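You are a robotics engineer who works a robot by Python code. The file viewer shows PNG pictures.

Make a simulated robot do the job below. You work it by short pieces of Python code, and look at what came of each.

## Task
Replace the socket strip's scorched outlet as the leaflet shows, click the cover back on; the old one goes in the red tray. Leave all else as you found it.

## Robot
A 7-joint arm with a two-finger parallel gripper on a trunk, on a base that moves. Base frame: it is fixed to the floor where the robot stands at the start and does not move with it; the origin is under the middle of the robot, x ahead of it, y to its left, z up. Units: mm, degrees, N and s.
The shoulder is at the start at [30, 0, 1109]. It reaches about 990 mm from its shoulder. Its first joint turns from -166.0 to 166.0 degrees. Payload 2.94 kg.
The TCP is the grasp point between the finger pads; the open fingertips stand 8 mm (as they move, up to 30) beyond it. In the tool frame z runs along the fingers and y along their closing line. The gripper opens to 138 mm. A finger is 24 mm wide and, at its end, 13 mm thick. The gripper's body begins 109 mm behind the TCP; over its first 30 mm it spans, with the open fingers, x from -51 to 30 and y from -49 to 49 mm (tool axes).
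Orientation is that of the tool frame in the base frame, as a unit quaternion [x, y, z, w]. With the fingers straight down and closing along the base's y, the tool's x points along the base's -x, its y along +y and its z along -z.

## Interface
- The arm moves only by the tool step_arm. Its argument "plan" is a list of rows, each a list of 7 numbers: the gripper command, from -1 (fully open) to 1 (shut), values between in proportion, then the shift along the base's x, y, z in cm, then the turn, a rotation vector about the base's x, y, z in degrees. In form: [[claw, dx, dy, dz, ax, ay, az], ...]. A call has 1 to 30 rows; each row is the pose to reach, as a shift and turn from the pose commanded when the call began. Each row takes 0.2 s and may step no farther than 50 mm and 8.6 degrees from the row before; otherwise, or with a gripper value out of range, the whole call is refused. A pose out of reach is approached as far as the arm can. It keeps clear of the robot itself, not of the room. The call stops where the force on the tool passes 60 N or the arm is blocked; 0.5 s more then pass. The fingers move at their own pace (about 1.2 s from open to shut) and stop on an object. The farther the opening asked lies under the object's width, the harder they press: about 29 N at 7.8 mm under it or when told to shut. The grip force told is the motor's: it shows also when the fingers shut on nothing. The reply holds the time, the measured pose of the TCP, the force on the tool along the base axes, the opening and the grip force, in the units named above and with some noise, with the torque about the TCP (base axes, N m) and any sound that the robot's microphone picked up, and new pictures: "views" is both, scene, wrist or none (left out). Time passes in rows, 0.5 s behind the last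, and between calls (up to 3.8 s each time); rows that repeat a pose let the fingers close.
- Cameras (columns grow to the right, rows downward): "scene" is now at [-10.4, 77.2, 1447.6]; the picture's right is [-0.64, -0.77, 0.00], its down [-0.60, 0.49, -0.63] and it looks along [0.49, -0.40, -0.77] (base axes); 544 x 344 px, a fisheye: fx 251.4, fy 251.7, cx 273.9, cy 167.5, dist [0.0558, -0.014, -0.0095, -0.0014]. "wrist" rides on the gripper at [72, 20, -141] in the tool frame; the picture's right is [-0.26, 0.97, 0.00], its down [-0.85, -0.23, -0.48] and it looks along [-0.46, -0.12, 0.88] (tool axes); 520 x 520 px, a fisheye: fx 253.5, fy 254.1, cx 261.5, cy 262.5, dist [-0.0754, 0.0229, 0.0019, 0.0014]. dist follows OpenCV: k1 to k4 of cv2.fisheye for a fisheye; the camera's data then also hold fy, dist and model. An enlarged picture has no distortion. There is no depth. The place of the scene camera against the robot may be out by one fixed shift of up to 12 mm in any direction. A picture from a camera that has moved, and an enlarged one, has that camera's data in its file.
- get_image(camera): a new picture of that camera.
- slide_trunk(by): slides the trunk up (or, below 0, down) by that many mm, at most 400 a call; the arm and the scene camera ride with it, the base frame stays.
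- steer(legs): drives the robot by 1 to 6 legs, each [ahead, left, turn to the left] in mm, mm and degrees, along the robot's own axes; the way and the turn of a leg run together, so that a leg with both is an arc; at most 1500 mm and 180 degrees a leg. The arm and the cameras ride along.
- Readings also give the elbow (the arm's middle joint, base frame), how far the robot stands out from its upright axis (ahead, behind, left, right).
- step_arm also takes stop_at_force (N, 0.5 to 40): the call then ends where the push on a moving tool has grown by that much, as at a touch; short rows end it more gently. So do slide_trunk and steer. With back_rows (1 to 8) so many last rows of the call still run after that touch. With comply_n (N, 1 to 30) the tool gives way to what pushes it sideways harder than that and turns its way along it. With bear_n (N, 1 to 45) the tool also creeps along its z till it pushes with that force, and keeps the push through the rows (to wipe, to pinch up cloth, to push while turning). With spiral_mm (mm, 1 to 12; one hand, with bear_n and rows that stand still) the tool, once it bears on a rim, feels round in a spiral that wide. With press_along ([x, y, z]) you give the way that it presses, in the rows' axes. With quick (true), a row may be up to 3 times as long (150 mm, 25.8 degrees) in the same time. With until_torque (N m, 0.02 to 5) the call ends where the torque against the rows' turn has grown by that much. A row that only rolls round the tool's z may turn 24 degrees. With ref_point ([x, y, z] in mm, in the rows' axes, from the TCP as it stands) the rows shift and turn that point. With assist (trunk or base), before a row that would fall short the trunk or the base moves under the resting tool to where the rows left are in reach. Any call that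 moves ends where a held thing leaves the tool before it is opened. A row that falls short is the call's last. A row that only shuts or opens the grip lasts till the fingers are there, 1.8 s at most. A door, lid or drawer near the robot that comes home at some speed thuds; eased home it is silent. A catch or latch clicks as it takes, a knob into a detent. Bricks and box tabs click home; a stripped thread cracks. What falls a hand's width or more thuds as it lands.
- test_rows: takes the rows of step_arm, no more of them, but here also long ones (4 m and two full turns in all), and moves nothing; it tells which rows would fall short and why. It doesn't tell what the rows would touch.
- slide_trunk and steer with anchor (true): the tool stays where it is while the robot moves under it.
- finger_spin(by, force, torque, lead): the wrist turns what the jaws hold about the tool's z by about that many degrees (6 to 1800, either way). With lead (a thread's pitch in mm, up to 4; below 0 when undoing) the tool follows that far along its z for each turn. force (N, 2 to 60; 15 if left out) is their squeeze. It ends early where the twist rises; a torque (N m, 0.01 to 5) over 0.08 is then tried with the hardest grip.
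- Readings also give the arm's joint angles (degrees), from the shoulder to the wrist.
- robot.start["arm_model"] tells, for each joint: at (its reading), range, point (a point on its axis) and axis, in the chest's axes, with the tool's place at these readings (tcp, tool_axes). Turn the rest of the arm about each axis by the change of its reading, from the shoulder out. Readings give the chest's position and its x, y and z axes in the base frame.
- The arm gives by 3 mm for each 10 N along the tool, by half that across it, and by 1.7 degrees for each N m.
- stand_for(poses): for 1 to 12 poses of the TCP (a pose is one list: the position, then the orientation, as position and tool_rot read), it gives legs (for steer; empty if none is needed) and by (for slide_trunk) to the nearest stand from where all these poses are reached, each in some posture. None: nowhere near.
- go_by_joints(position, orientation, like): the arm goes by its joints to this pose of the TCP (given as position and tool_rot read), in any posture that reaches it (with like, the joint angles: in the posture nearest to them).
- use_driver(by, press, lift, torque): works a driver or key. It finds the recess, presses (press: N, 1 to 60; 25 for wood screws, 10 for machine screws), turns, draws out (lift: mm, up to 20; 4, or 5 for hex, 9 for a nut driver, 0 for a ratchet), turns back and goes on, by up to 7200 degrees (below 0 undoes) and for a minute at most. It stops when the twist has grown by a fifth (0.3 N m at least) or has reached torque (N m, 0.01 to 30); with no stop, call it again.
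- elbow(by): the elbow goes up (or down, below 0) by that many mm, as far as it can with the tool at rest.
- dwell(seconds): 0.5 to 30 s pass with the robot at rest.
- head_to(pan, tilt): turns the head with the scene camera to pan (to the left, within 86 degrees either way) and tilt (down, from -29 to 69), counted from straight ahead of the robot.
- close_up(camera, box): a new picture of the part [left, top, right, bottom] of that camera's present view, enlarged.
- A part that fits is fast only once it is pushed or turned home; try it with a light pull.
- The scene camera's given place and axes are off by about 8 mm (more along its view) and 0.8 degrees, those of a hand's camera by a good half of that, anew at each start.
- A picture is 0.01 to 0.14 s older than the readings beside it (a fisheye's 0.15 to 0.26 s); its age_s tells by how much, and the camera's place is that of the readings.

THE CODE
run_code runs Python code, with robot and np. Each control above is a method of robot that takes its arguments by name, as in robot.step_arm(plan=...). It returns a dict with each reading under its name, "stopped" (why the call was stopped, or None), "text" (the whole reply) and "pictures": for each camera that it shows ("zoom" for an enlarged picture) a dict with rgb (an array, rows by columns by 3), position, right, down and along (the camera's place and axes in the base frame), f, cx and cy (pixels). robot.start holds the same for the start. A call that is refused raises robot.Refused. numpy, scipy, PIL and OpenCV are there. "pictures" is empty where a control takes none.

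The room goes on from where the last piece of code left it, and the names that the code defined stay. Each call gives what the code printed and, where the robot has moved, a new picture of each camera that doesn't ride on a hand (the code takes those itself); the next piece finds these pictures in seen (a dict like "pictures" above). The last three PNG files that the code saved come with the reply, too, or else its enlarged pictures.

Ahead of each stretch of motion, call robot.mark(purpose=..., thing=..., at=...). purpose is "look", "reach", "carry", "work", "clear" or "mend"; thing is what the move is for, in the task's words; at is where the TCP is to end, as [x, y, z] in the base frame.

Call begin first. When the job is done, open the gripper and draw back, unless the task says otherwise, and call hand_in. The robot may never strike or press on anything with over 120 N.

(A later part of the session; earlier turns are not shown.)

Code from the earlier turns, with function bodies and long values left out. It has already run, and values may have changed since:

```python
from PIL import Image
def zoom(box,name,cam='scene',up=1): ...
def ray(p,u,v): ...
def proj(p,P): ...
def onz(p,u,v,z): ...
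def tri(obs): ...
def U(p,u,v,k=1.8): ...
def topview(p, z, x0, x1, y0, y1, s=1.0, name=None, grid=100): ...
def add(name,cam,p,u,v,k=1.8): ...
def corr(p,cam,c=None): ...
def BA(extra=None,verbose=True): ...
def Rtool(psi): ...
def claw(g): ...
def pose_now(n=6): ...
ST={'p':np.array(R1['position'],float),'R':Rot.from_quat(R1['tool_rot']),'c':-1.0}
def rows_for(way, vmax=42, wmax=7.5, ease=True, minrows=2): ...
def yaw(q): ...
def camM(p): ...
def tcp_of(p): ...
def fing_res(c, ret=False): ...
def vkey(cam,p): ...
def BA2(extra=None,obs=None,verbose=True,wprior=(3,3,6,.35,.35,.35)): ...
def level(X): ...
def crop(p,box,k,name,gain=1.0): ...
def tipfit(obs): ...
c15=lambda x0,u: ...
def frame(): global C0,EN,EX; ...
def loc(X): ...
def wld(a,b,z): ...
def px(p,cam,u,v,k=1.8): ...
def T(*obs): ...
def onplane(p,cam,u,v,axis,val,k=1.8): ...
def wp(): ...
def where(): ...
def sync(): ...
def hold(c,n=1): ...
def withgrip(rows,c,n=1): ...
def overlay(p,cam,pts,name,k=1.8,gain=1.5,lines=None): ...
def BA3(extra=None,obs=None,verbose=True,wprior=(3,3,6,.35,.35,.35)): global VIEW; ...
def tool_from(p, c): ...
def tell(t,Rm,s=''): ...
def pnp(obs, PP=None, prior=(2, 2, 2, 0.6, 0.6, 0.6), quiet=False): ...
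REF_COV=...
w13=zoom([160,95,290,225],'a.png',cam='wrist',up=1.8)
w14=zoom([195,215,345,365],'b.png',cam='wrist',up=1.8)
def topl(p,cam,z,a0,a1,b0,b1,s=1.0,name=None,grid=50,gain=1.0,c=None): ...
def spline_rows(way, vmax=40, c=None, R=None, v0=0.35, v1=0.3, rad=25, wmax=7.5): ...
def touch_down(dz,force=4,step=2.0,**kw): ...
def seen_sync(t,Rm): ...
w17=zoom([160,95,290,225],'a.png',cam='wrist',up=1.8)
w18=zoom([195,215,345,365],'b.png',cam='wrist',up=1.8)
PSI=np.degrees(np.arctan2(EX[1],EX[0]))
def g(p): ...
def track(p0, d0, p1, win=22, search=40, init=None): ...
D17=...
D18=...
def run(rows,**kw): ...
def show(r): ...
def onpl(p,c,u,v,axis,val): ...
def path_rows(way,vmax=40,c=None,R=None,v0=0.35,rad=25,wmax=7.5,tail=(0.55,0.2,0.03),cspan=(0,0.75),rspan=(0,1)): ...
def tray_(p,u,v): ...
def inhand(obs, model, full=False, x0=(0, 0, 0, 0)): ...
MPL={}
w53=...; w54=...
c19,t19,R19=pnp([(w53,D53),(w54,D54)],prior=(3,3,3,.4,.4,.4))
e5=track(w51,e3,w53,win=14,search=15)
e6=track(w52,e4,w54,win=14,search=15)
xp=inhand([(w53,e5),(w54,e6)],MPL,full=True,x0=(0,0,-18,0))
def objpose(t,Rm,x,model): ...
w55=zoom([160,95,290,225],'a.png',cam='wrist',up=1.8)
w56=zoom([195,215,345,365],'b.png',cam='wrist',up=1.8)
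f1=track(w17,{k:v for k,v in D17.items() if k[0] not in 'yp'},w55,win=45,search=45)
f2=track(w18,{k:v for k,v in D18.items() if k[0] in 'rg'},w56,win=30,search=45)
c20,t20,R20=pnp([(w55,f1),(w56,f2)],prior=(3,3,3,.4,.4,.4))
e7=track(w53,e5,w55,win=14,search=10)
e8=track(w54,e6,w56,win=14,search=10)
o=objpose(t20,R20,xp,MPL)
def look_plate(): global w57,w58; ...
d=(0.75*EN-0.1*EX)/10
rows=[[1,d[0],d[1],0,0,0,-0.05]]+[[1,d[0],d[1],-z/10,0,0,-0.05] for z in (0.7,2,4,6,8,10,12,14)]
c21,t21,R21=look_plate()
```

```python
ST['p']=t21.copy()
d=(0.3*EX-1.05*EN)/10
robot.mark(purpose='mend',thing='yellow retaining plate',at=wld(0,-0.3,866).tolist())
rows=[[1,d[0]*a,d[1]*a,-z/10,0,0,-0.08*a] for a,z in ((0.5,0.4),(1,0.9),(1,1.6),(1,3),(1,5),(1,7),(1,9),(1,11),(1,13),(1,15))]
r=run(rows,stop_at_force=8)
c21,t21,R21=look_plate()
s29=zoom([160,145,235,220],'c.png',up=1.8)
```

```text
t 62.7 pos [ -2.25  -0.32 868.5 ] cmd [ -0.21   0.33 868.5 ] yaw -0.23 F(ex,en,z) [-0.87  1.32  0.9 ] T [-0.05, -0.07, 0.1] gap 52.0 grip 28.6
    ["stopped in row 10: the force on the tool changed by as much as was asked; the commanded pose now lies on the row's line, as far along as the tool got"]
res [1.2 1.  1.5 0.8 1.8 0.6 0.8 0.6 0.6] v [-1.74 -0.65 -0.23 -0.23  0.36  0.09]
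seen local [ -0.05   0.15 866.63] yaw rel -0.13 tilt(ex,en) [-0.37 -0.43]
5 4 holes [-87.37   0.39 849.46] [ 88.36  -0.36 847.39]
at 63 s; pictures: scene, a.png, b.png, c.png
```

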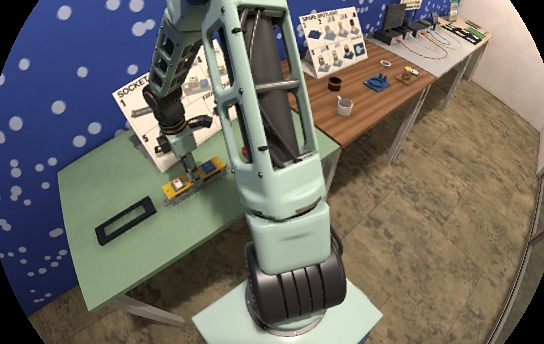

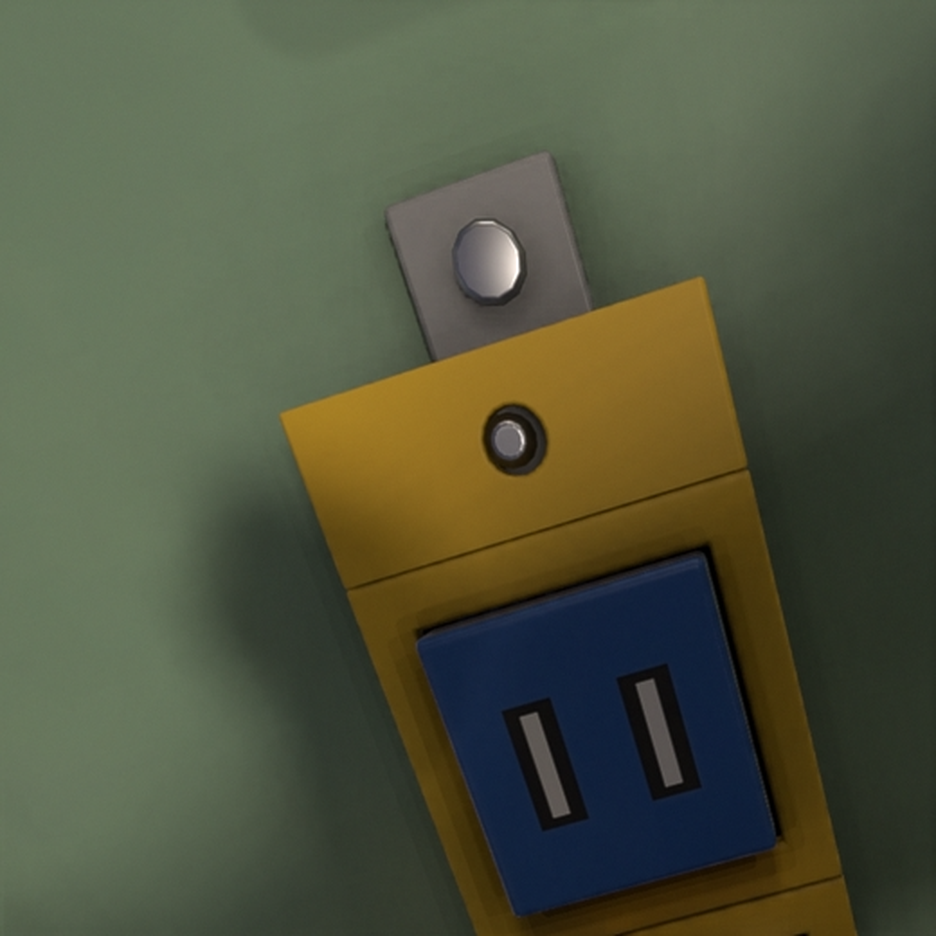

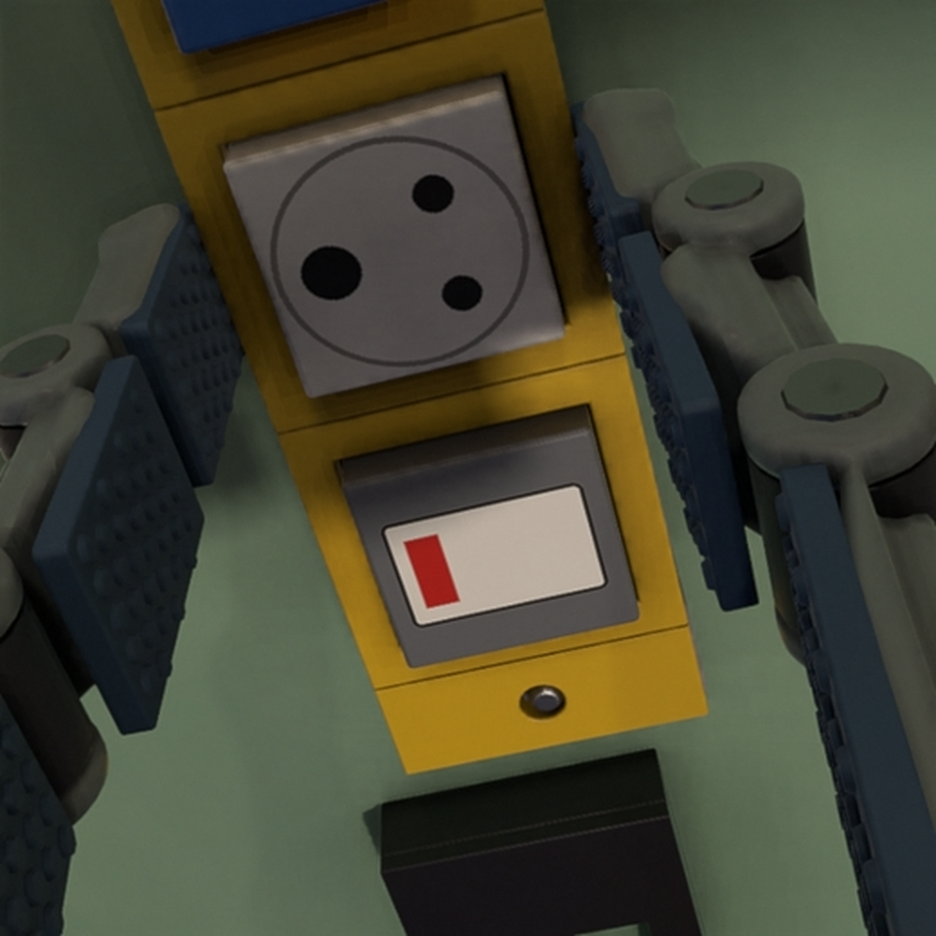

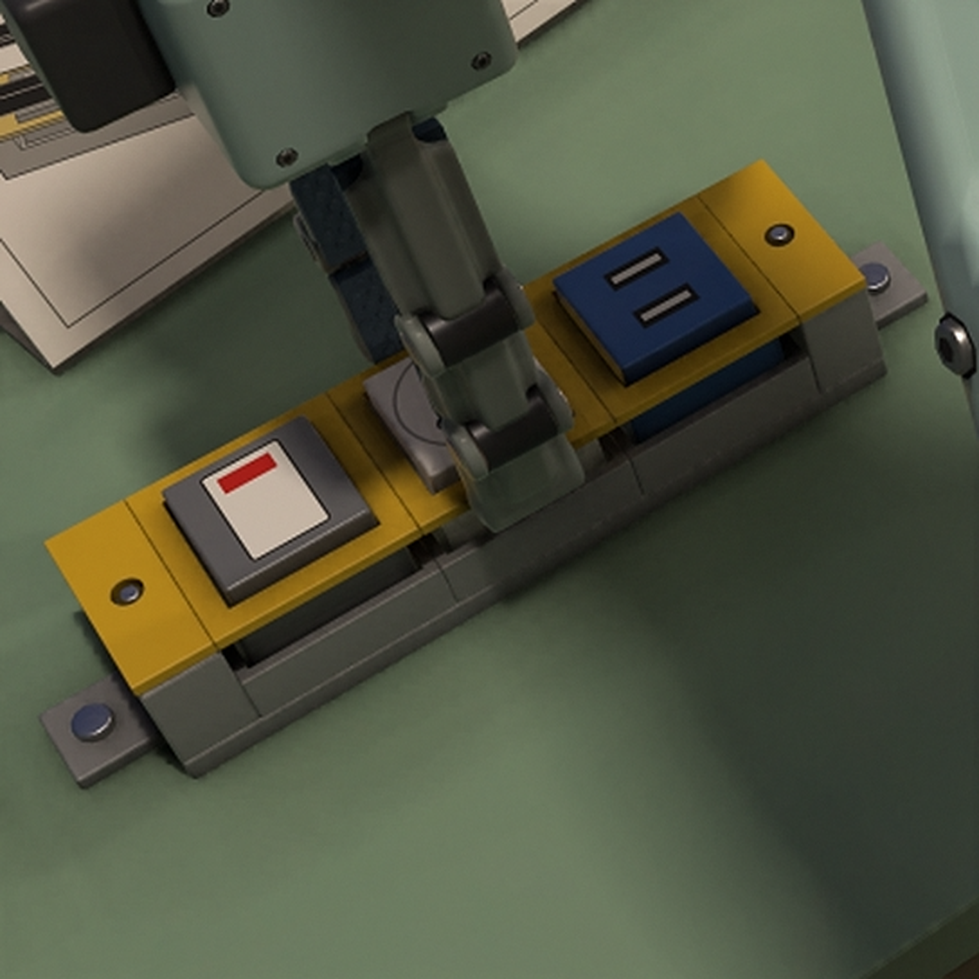

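```python
ST['p']=wld(-0.05,0.15,866.8); ST['R']=Rtool(PSI-0.1)
robot.mark(purpose='clear',thing='yellow retaining plate',at=wld(0,0,893).tolist())
r=run(hold(claw(64)))
G3=wld(-251.2,16.3,829.5)
robot.mark(purpose='reach',thing='cover',at=G3.tolist())
r=run(path_rows([wld(0,0,897),wld(-251.2,16.3,897),G3],c=claw(73),R=Rtool(PSI+0.1),rad=25,vmax=40,tail=(0.5,0.25,0.08,0.01)))
t,Rm,W22=where()
w59=zoom([160,95,290,225],'a.png',cam='wrist',up=1.8)
w60=zoom([195,215,345,365],'b.png',cam='wrist',up=1.8)
w61=zoom([150,0,275,110],'c.png',cam='wrist',up=1.8)
for n in 'ab':
    im=Image.open(n+'.png'); Image.fromarray(np.clip(np.array(im).astype(float)*1.8,0,255).astype(np.uint8)).save(n+'.png')
```

```text
t 63.3 pos [ -0.12  -1.18 867.7 ] cmd [ -0.05   0.15 866.8 ] yaw -0.23 F(ex,en,z) [-0.8  -0.11 -0.6 ] T [-0.02, 0.01, 0.01] gap 64.1 grip 0.0
    ['mean force: [0.32, 0.04, -0.11]']
t 66.2 pos [-253.16   16.88  829.7 ] cmd [-251.2   16.3  829.5] yaw 0.03 F(ex,en,z) [-0.06  0.13 -0.7 ] T [-0.03, -0.03, 0.04] gap 72.5 grip 0.1
cam-TCP [621.73 237.26 827.85] local [-251.02   15.95  827.85] yaw -67.95 tilt(ex,en) [ 0.08 -0.17]
at 66 s; pictures: scene, c.png, a.png, b.png
```

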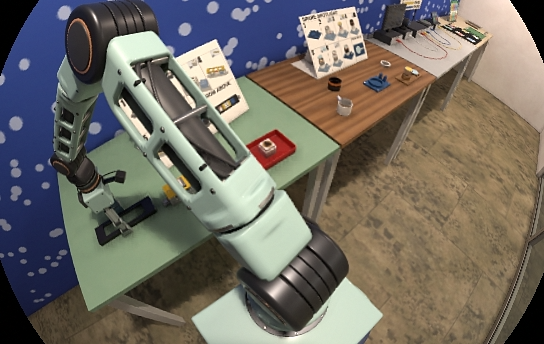

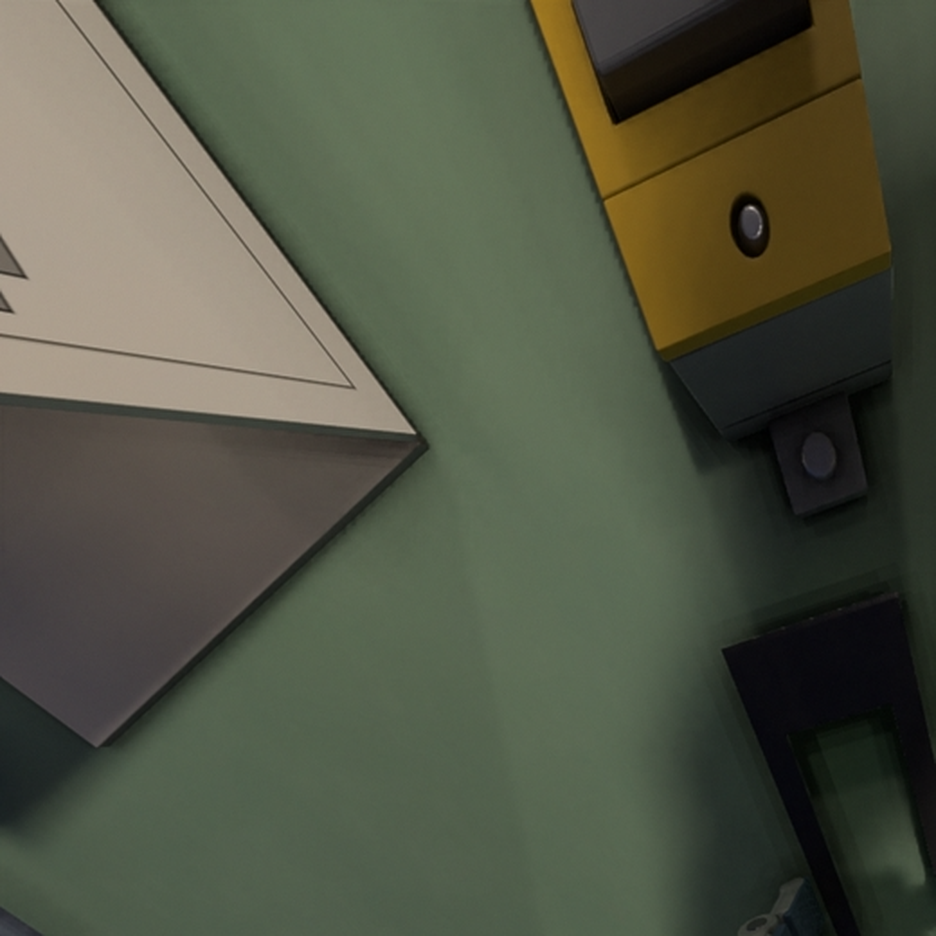

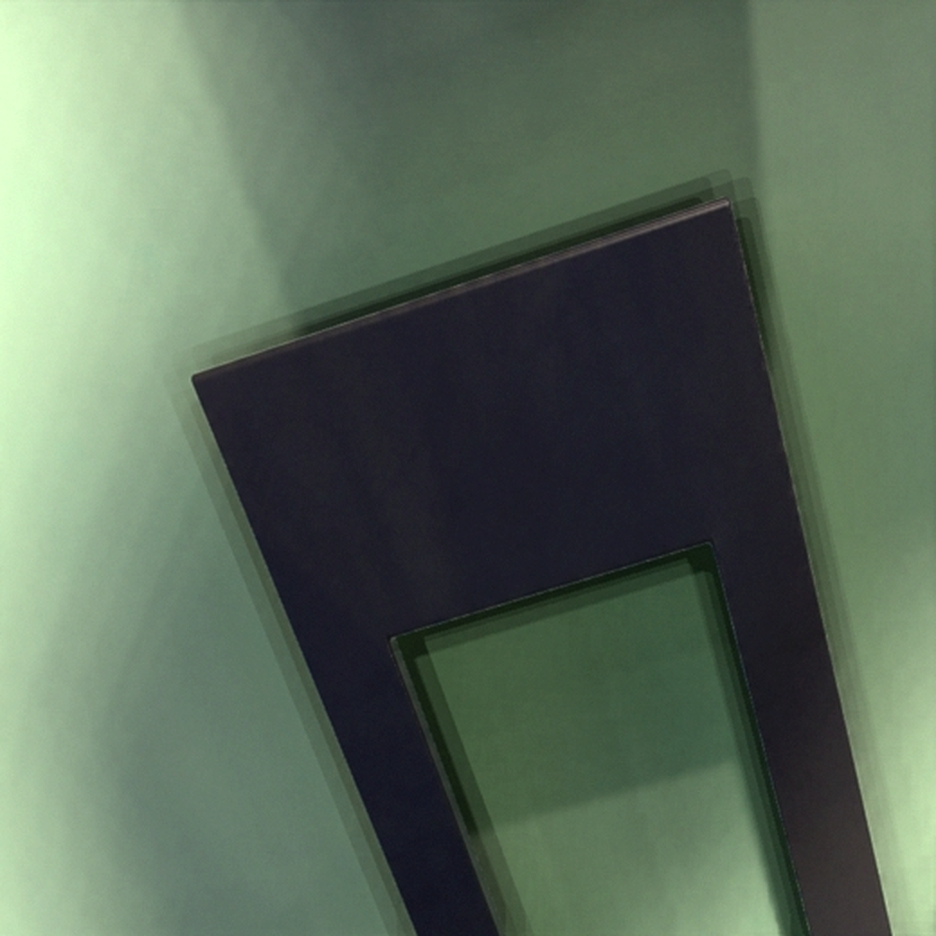

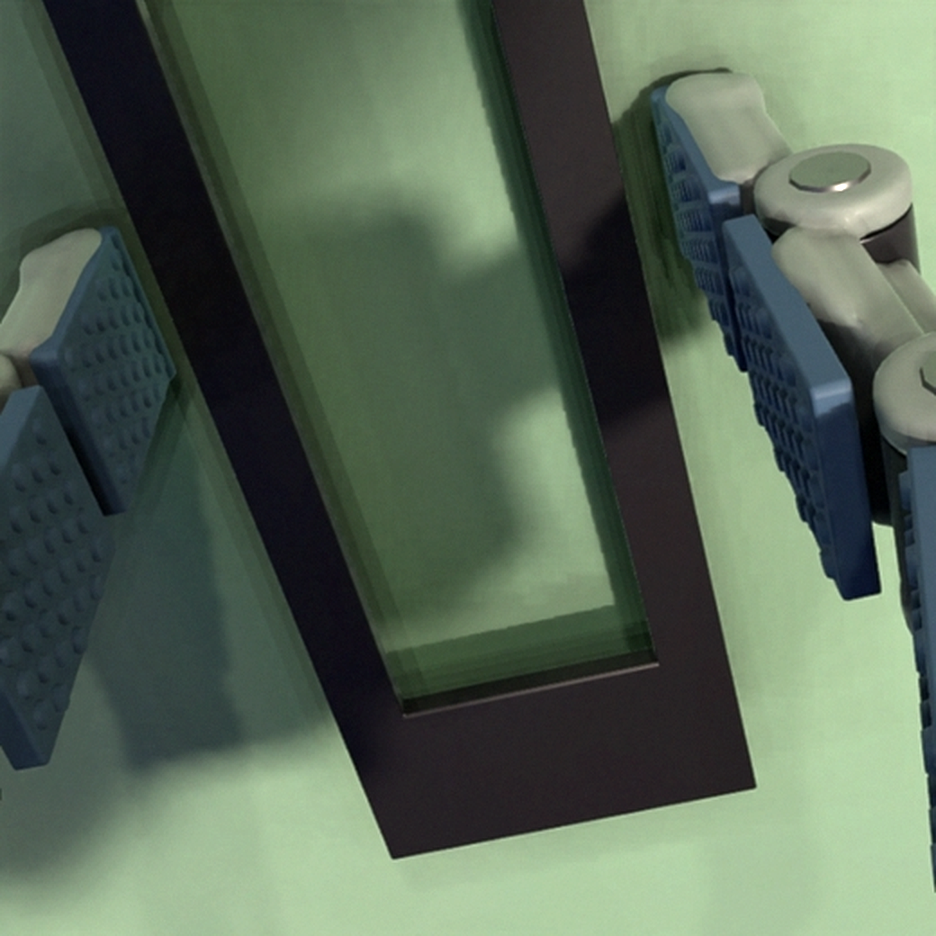

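```python
cC,tC,RC=pnp(REF_COV,prior=(3,3,3,.4,.4,.4))
zc=852.4-loc(tC)[2]
CA=dict(cRR=(179,380),cFR=(722,196),vRR=(381,641),vFR=(708,541)); CB=dict(cRL=(391,864),cFL=(757,795),vRL=(403,721),vFL=(658,670))
MC={}
for p,D in ((w13,CA),(w14,CB)):
    for n,(u,v) in D.items():
        o,d=tray_(p,u,v); X=o+d*(-zc-o[2])/d[2]; MC[n]=(X[0],-X[1],0)
print(zc,{k:np.round(v,1).tolist() for k,v in MC.items()})
CA2=dict(cRR=(191,378),cFR=(729,199),vRR=(388,637),vFR=(712,541)); CB2=dict(cRL=(392,859),cFL=(757,788),vRL=(404,717),vFL=(659,665))
xc=inhand([(w59,CA2),(w60,CB2)],MC,full=True,x0=(0,0,zc,0))
```

```text
res [0.6 1.7 0.8 1.5 0.1 0.7 0.4 0.7 0.7 0.4 0.4 0.9 0.6 0.8 0.5 0.1 0.9] v [ 0.43 -0.26  0.53  0.05 -0.17  0.07]
seen local [ -0.88  -0.02 855.19] yaw rel -0.09 tilt(ex,en) [-0.18  0.17]
-2.7861493338749597 {'cRR': [102.5, 30.3, 0.0], 'cFR': [102.6, -29.6, 0.0], 'vRR': [72.5, 19.7, 0.0], 'vFR': [72.6, -19.7, 0.0], 'cRL': [-100.4, 29.5, 0.0], 'cFL': [-100.5, -29.8, 0.0], 'vRL': [-70.8, 19.2, 0.0], 'vFL': [-70.9, -19.7, 0.0]}
inhand [-0.06 -0.41 -4.17 -0.14  0.42  0.21] res [0.14 0.04 0.13 0.22 0.09 0.18 0.18 0.15]
at 66 s; pictures: none, as the robot has not moved
```

```python
ST['p']=wld(-251.0,16.7,828.3); ST['R']=Rtool(PSI+0.1)
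d=(-0.4*EN)/10
r=run([[claw(66),d[0],d[1],0.08,0,0,-0.1],[1,d[0],d[1],0.08,0,0,-0.1]])
w62=zoom([160,95,290,225],'a.png',cam='wrist',up=1.8)
w63=zoom([195,215,345,365],'b.png',cam='wrist',up=1.8)
h1=track(w59,CA2,w62,win=25,search=25); h2=track(w60,CB2,w63,win=25,search=25)
xc=inhand([(w62,h1),(w63,h2)],MC,full=True,x0=(0,0,zc,0))
if 57<r['finger_gap']<62:
    robot.mark(purpose='carry',thing='cover',at=wld(-1,0,856).tolist())
    r=run(path_rows([wld(-251,16.3,900),wld(-0.9,0,900),wld(-0.9,0,877)],R=Rtool(PSI-0.05),rad=20,vmax=38,v0=0.25,tail=(0.6,0.3,0.12,0.04,0.005)))
    t,Rm,W23=where()
    w64=zoom([160,95,290,225],'a.png',cam='wrist',up=1.8)
    w65=zoom([195,215,345,365],'b.png',cam='wrist',up=1.8)
    s30=zoom([157,140,235,218],'c.png',up=1.8)
```

```text
t 67.3 pos [-252.96   14.97  828.7 ] cmd [-251.    16.3  829.1] yaw 0.03 F(ex,en,z) [0.87 0.29 0.  ] T [-0.03, -0.01, 0.04] gap 59.8 grip 28.6
inhand [-0.11 -0.02 -4.2  -0.25  0.36  0.18] res [0.16 0.03 0.1  0.2  0.09 0.19 0.16 0.15]
t 70.3 pos [ -1.79  -2.12 877.4 ] cmd [ -0.9   0.  877. ] yaw 0.03 F(ex,en,z) [ 0.71  0.15 -0.4 ] T [-0.02, 0.03, -0.04] gap 59.8 grip 28.1
cam-TCP [700.07  -1.21 876.28] local [ -0.57  -0.7  876.28] yaw -68.00 tilt(ex,en) [ 0.02 -0.28]
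at 70 s; pictures: scene, a.png, b.png, c.png
```

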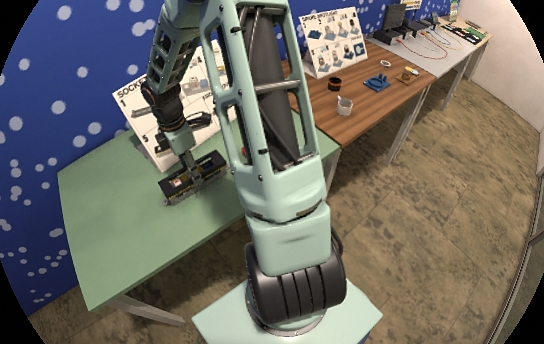

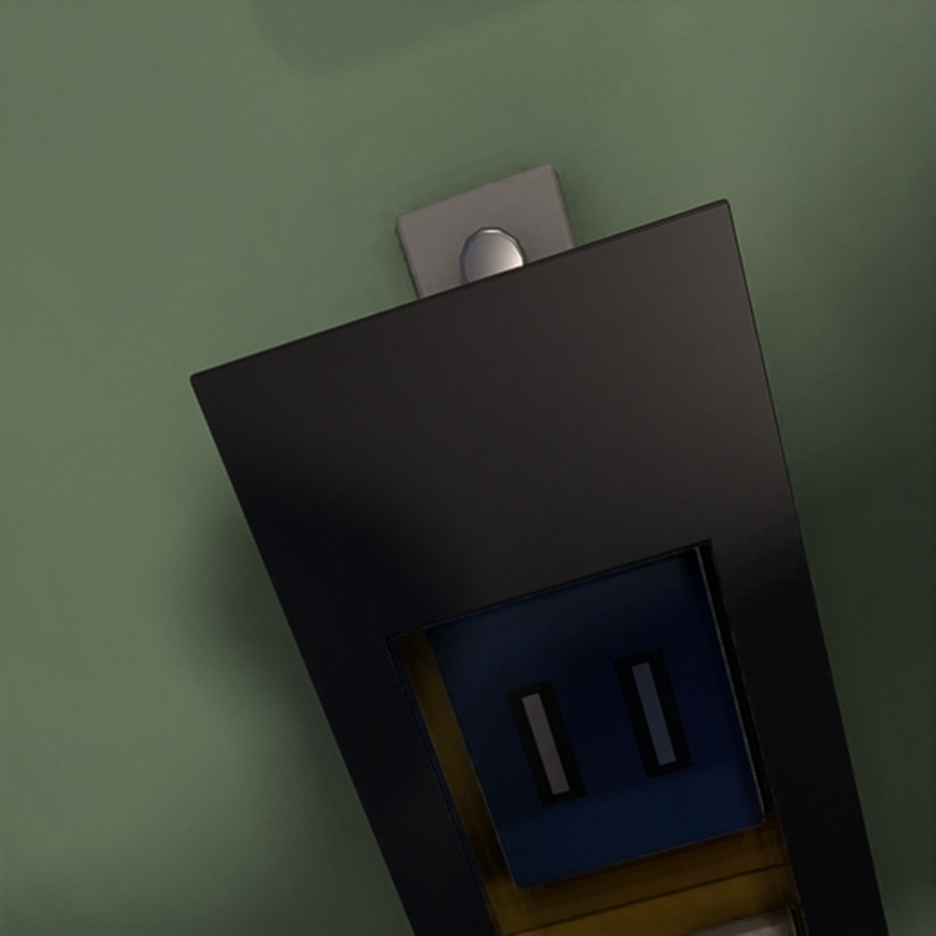

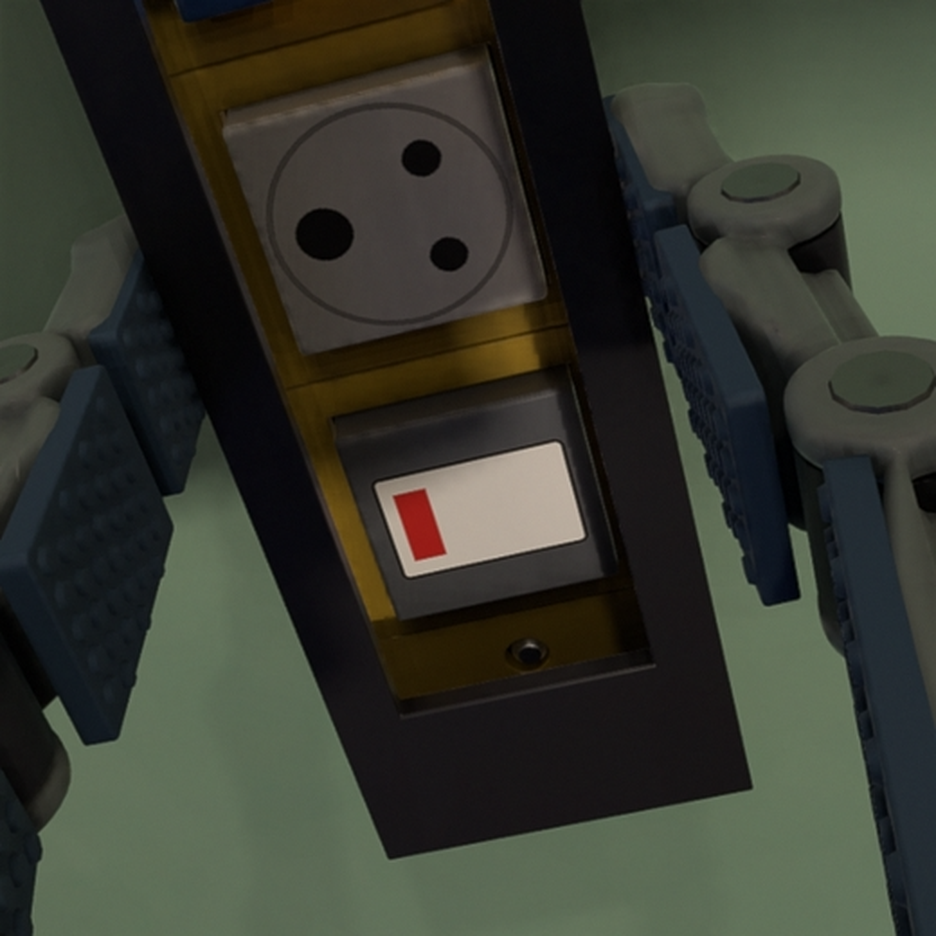

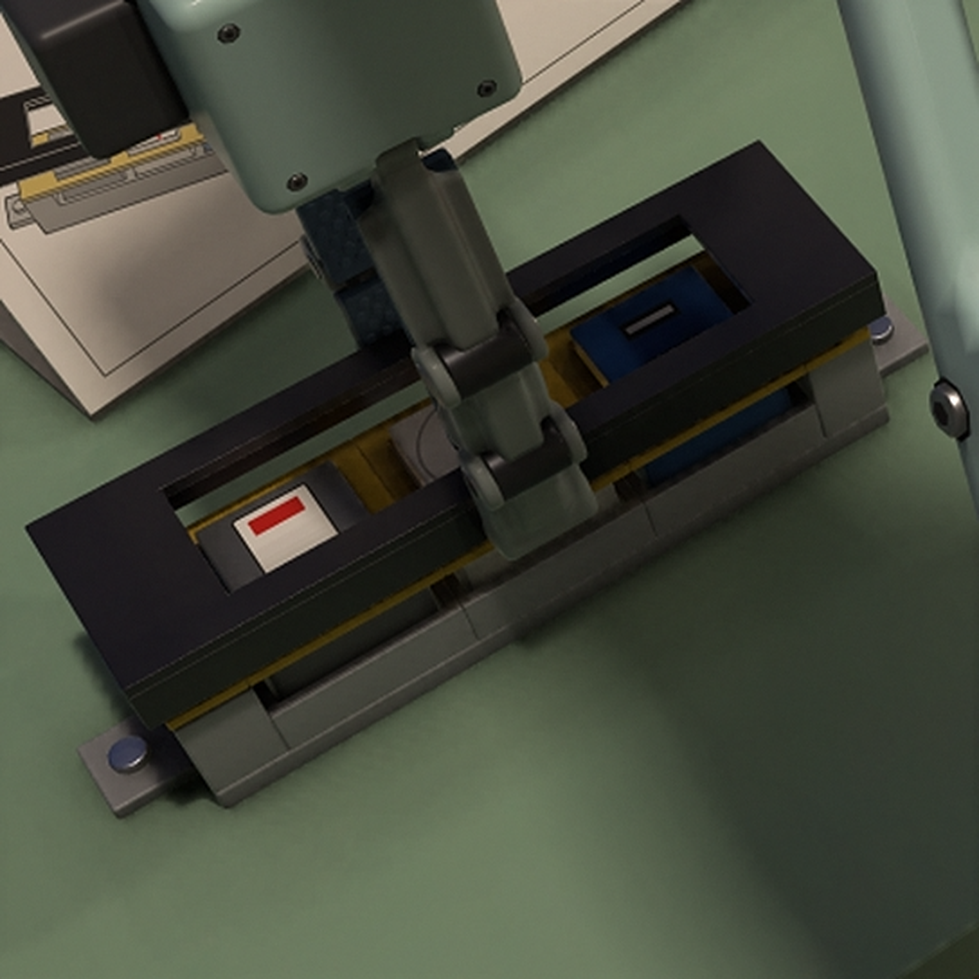

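```python
D64=dict(tRR=(395,217),tFR=(553,164),u1=(546,744),u2=(654,714),bRL=(517,888),bFL=(765,823))
D65=dict(rRR=(393,495),rFR=(425,489),rFL=(446,554),rRL=(415,561),gRL=(398,621),gFL=(617,574),pinL=(529,654))
c23,t23,R23=pnp([(w64,D64),(w65,D65)],prior=(3,3,3,.3,.3,.3))
CA3=dict(cRR=(190,377),cFR=(729,198),vRR=(386,637),vFR=(711,539)); CB3=dict(cRL=(388,859),cFL=(752,788),vRL=(400,717),vFL=(655,665))
xc=inhand([(w64,CA3),(w65,CB3)],MC,full=True,x0=(0,0,zc,0))
o=objpose(t23,R23,xc,MC); ref=objpose(tC,RC,np.array([0,0,zc,0,0,0]),MC)
for k in ('cRR','cFR','cRL','cFL'): print(k,o[k],o[k]-ref[k])
print('outlet',[onpl(w65,c23,u,v,2,854.5) for u,v in [(324,234),(421,158),(449,254)]])
```

```text
res [1.2 0.6 0.7 0.9 1.4 1.  1.1 0.3 0.7 1.3 1.  2.3 1.7] v [-0.92  1.58 -0.58  0.19  0.45  0.04]
seen local [ -1.26  -0.98 877.25] yaw rel 0.19 tilt(ex,en) [ 0.09 -0.73]
inhand [ 0.04 -0.06 -4.17 -0.32  0.59  0.15] res [0.18 0.09 0.11 0.14 0.09 0.15 0.19 0.15]
cRR [101.33  29.01 872.91] [-0.31 -1.14 20.74]
cFR [101.31 -30.88 873.06] [-0.36 -1.15 21.07]
cRL [-101.53   28.58  873.11] [-0.3  -1.02 20.31]
cFL [-101.77  -30.64  873.26] [-0.34 -1.03 20.64]
outlet [array([  0.13,   9.46, 854.5 ]), array([  7.55,  -6.48, 854.5 ]), array([ -7.53,  -6.51, 854.5 ])]
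at 70 s; pictures: none, as the robot has not moved
```

```python
ST['p']=t23.copy()
d=(0.25*EX+1.05*EN)/10
r=run([[1,d[0],d[1],-0.15,0,0,0],[1,d[0],d[1],-0.42,0,0,0],[1,d[0],d[1],-0.48,0,0,0]])
def look_cover(p0,p1,Da,Db):
    a=zoom([160,95,290,225],'a.png',cam='wrist',up=1.8)
    b=zoom([195,215,345,365],'b.png',cam='wrist',up=1.8)
    g1=track(p0,{k:v for k,v in Da.items() if k[0]!='u'},a,win=16,search=45); g1.update(track(p0,{k:v for k,v in Da.items() if k[0]=='u'},a,win=62,search=45))
    g2=track(p1,Db,b,win=20,search=45)
    c,t,Rm=pnp([(a,g1),(b,g2)],prior=(3,3,3,.3,.3,.3))
    x=inhand([(a,track(w64,dict(cRR=CA3['cRR'],cFR=CA3['cFR']),a,win=16,search=25)),(b,track(w65,dict(cRL=CB3['cRL'],cFL=CB3['cFL']),b,win=16,search=25))],MC,full=True,x0=(0,0,zc,0))
    o=objpose(t,Rm,x,MC)
    print(list(g1),list(g2))
    for k in ('cRR','cFR','cRL','cFL'): print(k,o[k]-ref[k])
    return a,b,g1,g2,t,Rm
w66,w67,g1,g2,t24,R24=look_cover(w64,w65,D64,D65)
```

```text
t 71.4 pos [ -3.77  -0.89 873.5 ] cmd [ -1.01   0.07 872.45] yaw 0.03 F(ex,en,z) [-0.02 -0.32 -0.3 ] T [0.01, -0.03, -0.01] gap 59.8 grip 28.1
res [0.9 0.3 1.7 1.  1.5 0.6 0.2 0.6 1.  1.7] v [-1.58  0.83 -1.24 -0.04  0.44  0.17]
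seen local [ -1.13   0.31 872.91] yaw rel 0.11 tilt(ex,en) [-0.04 -0.64]
inhand [ 0.06 -0.13 -4.37 -0.33  0.66  0.19] res [0.08 0.08 0.02 0.02]
['tRR', 'tFR', 'bRL', 'u1', 'u2'] ['rRR', 'rFR', 'rFL', 'rRL', 'gRL']
cRR [-0.13 -0.08 15.95]
cFR [-0.26 -0.08 16.12]
cRL [-0.12  0.37 16.17]
cFL [-0.26  0.37 16.34]
at 71 s; pictures: scene, a.png, b.png
```

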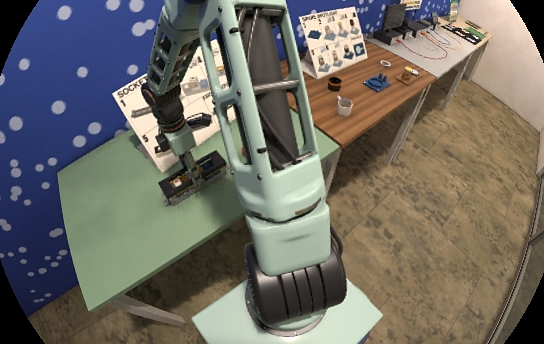

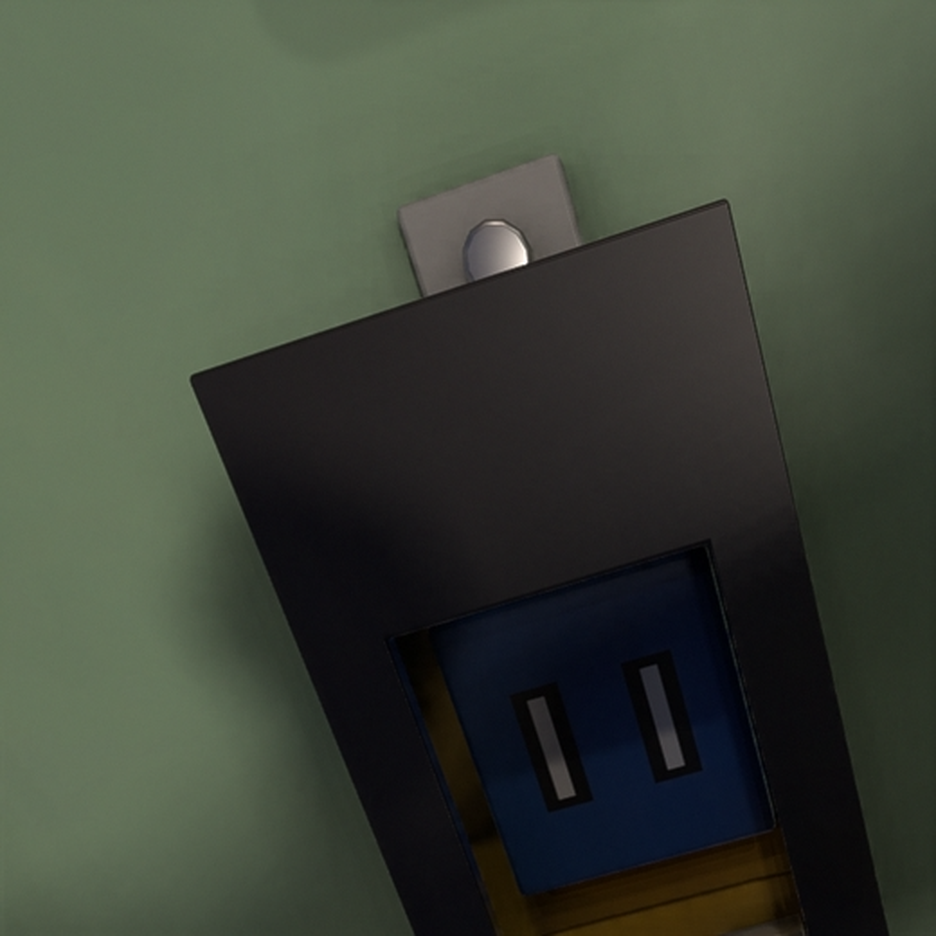

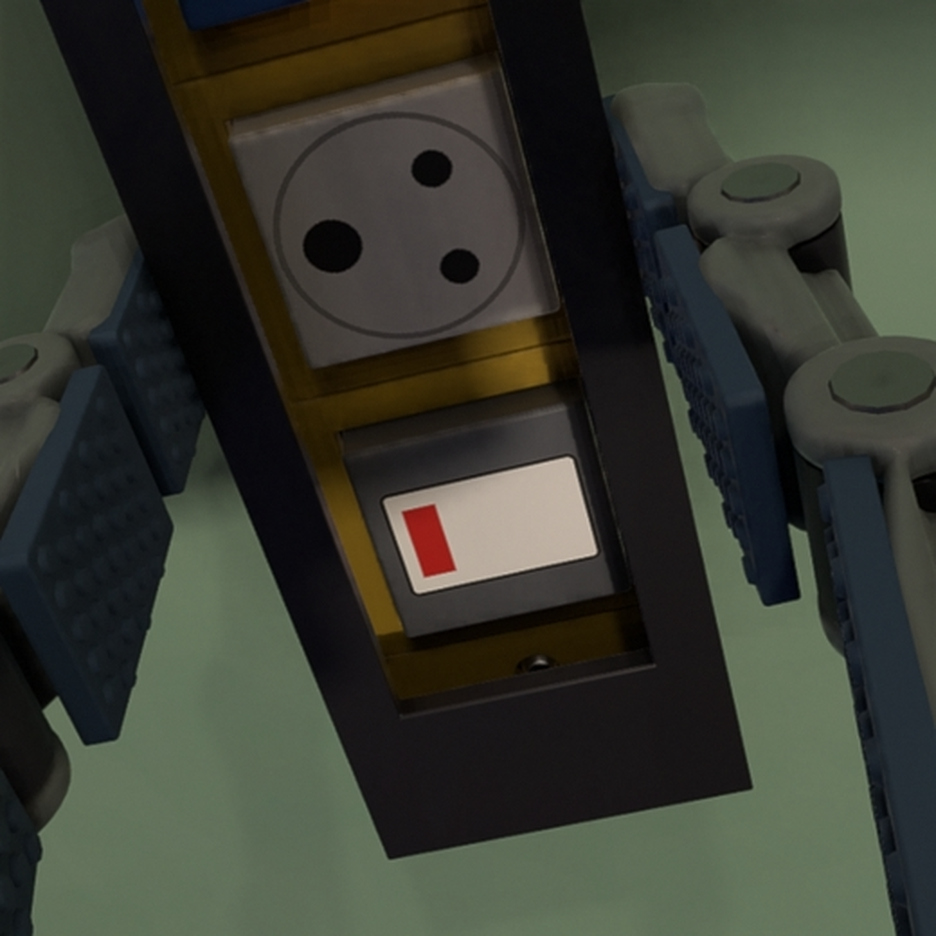

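```python
ST['p']=t24.copy()
robot.mark(purpose='work',thing='cover',at=wld(-1,0,856).tolist())
r=touch_down(20,force=8,step=2.5)
try:
    w68,w69,g3,g4,t25,R25=look_cover(w66,w67,g1,g2)
except Exception as e: print(e)
s31=zoom([157,143,235,221],'c.png',up=1.8)
```

```text
t 73.6 pos [ -2.93   0.39 858.9 ] cmd [ -1.13   0.31 858.9 ] yaw 0.03 F(ex,en,z) [-0.46  0.73 -0.7 ] T [0.03, 0.04, 0.02] gap 59.8 grip 28.4
    ['heard: snap', "stopped in row 8: the force on the tool changed by as much as was asked; the commanded pose now lies on the row's line, as far along as the tool got"]
res [0.5 0.4 0.8 0.5] v [-1.67 -1.14  0.01 -0.06  0.08  0.33]
seen local [ -0.61   0.67 855.75] yaw rel -0.18 tilt(ex,en) [-0.02 -0.38]
inhand [ 0.07 -0.13 -4.35 -0.33  0.64  0.18] res [0.08 0.08 0.02 0.02]
['tRR', 'tFR', 'u1', 'u2'] []
cRR [ 0.57 -0.24 -1.  ]
cFR [ 0.12 -0.24 -1.09]
cRL [ 0.57  1.26 -0.92]
cFL [ 0.13  1.26 -1.01]
at 74 s; pictures: scene, a.png, b.png, c.png
```

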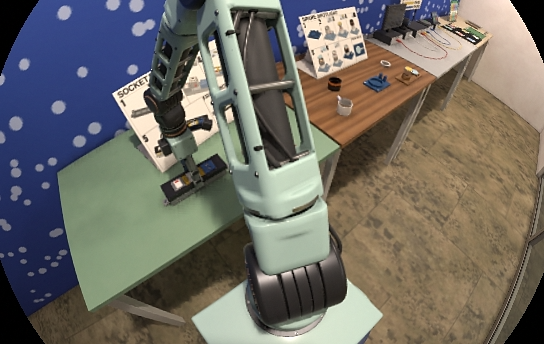

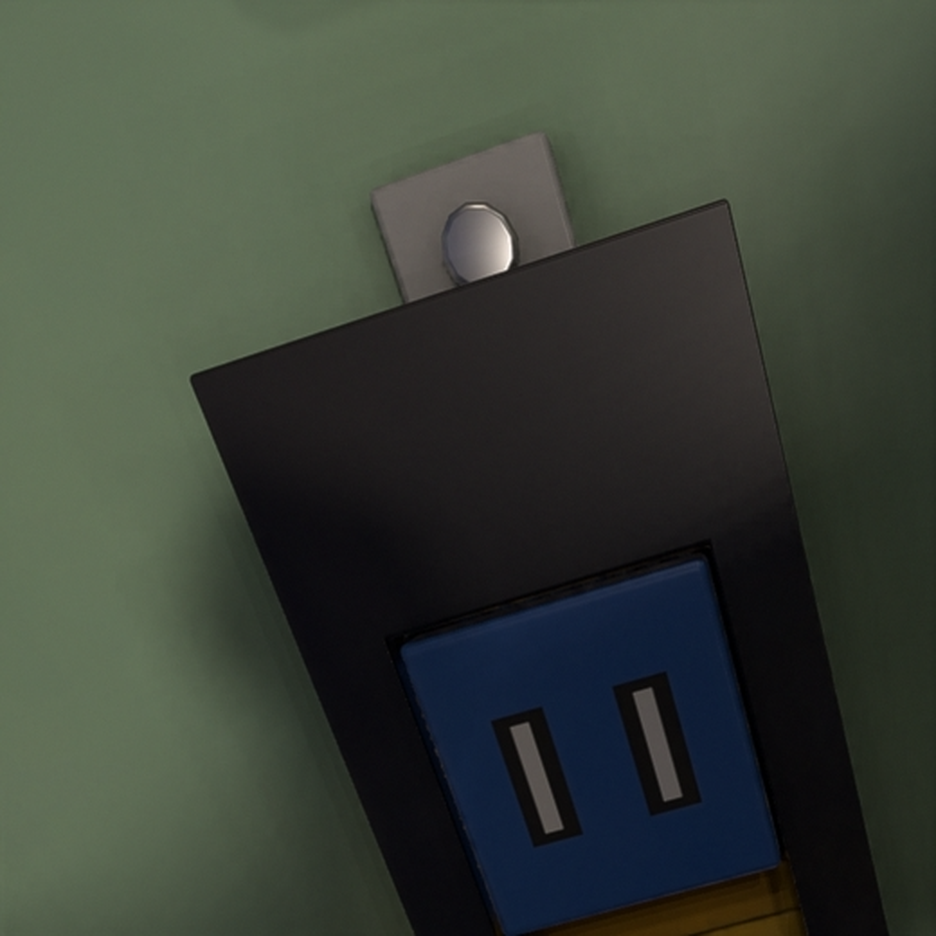

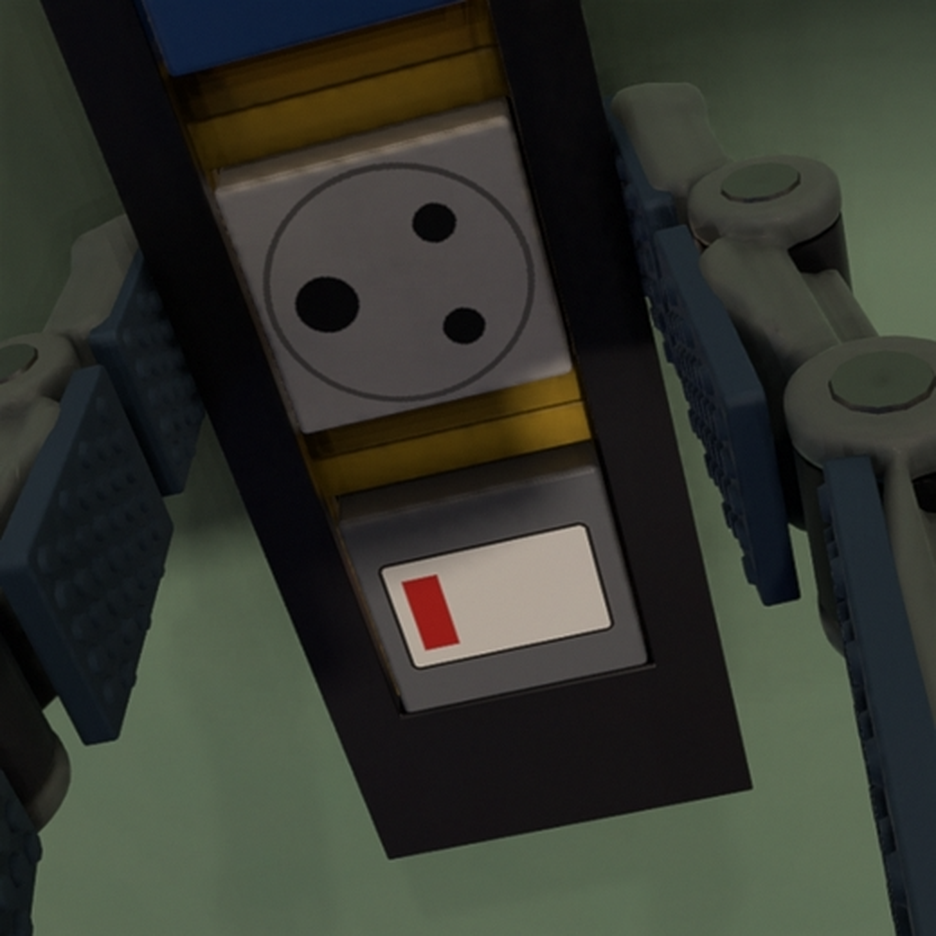

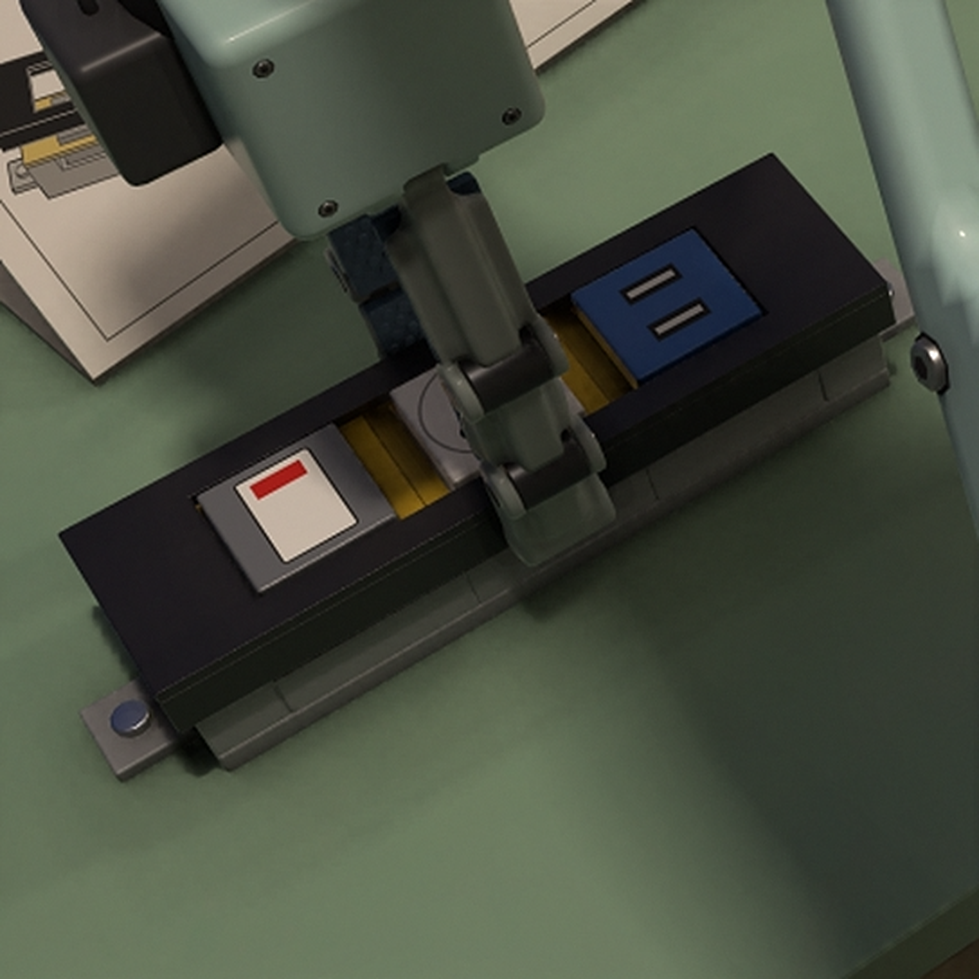

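```python
robot.mark(purpose='work',thing='cover',at=wld(-1,0,858).tolist())
r=run([[1,0,0,z/10,0,0,0] for z in (0.5,1.0,1.4,1.8,2.2)],stop_at_force=3)
w70=zoom([160,95,290,225],'a.png',cam='wrist',up=1.8)
w71=zoom([195,215,345,365],'b.png',cam='wrist',up=1.8)
s32=zoom([157,143,235,221],'c.png',up=1.8)
print(track(s31,dict(a=(58,535),b=(772,152),c=(157,696),scL=(129,715)),s32,win=20,search=15))
print(track(w69,dict(ob=(327,304),r=(430,612)),w71,win=45,search=25))
```

```text
t 74.8 pos [ -2.93   0.39 858.9 ] cmd [ -1.13   0.31 858.9 ] yaw 0.03 F(ex,en,z) [-0.54  0.   -0.2 ] T [-0.03, 0.04, 0.07] gap 59.8 grip 29.1
    ["stopped in row 4: the force on the tool changed by as much as was asked; the commanded pose now lies on the row's line, as far along as the tool got"]
{'a': (np.float32(58.13997), np.float32(535.23315)), 'b': (np.float32(772.0228), np.float32(152.24084)), 'c': (np.float32(156.99597), np.float32(696.1753)), 'scL': (np.float32(129.26306), np.float32(715.2283))}
{'ob': (np.float32(327.00775), np.float32(304.016)), 'r': (np.float32(430.0313), np.float32(611.9346))}
at 75 s; pictures: scene, a.png, b.png, c.png
```

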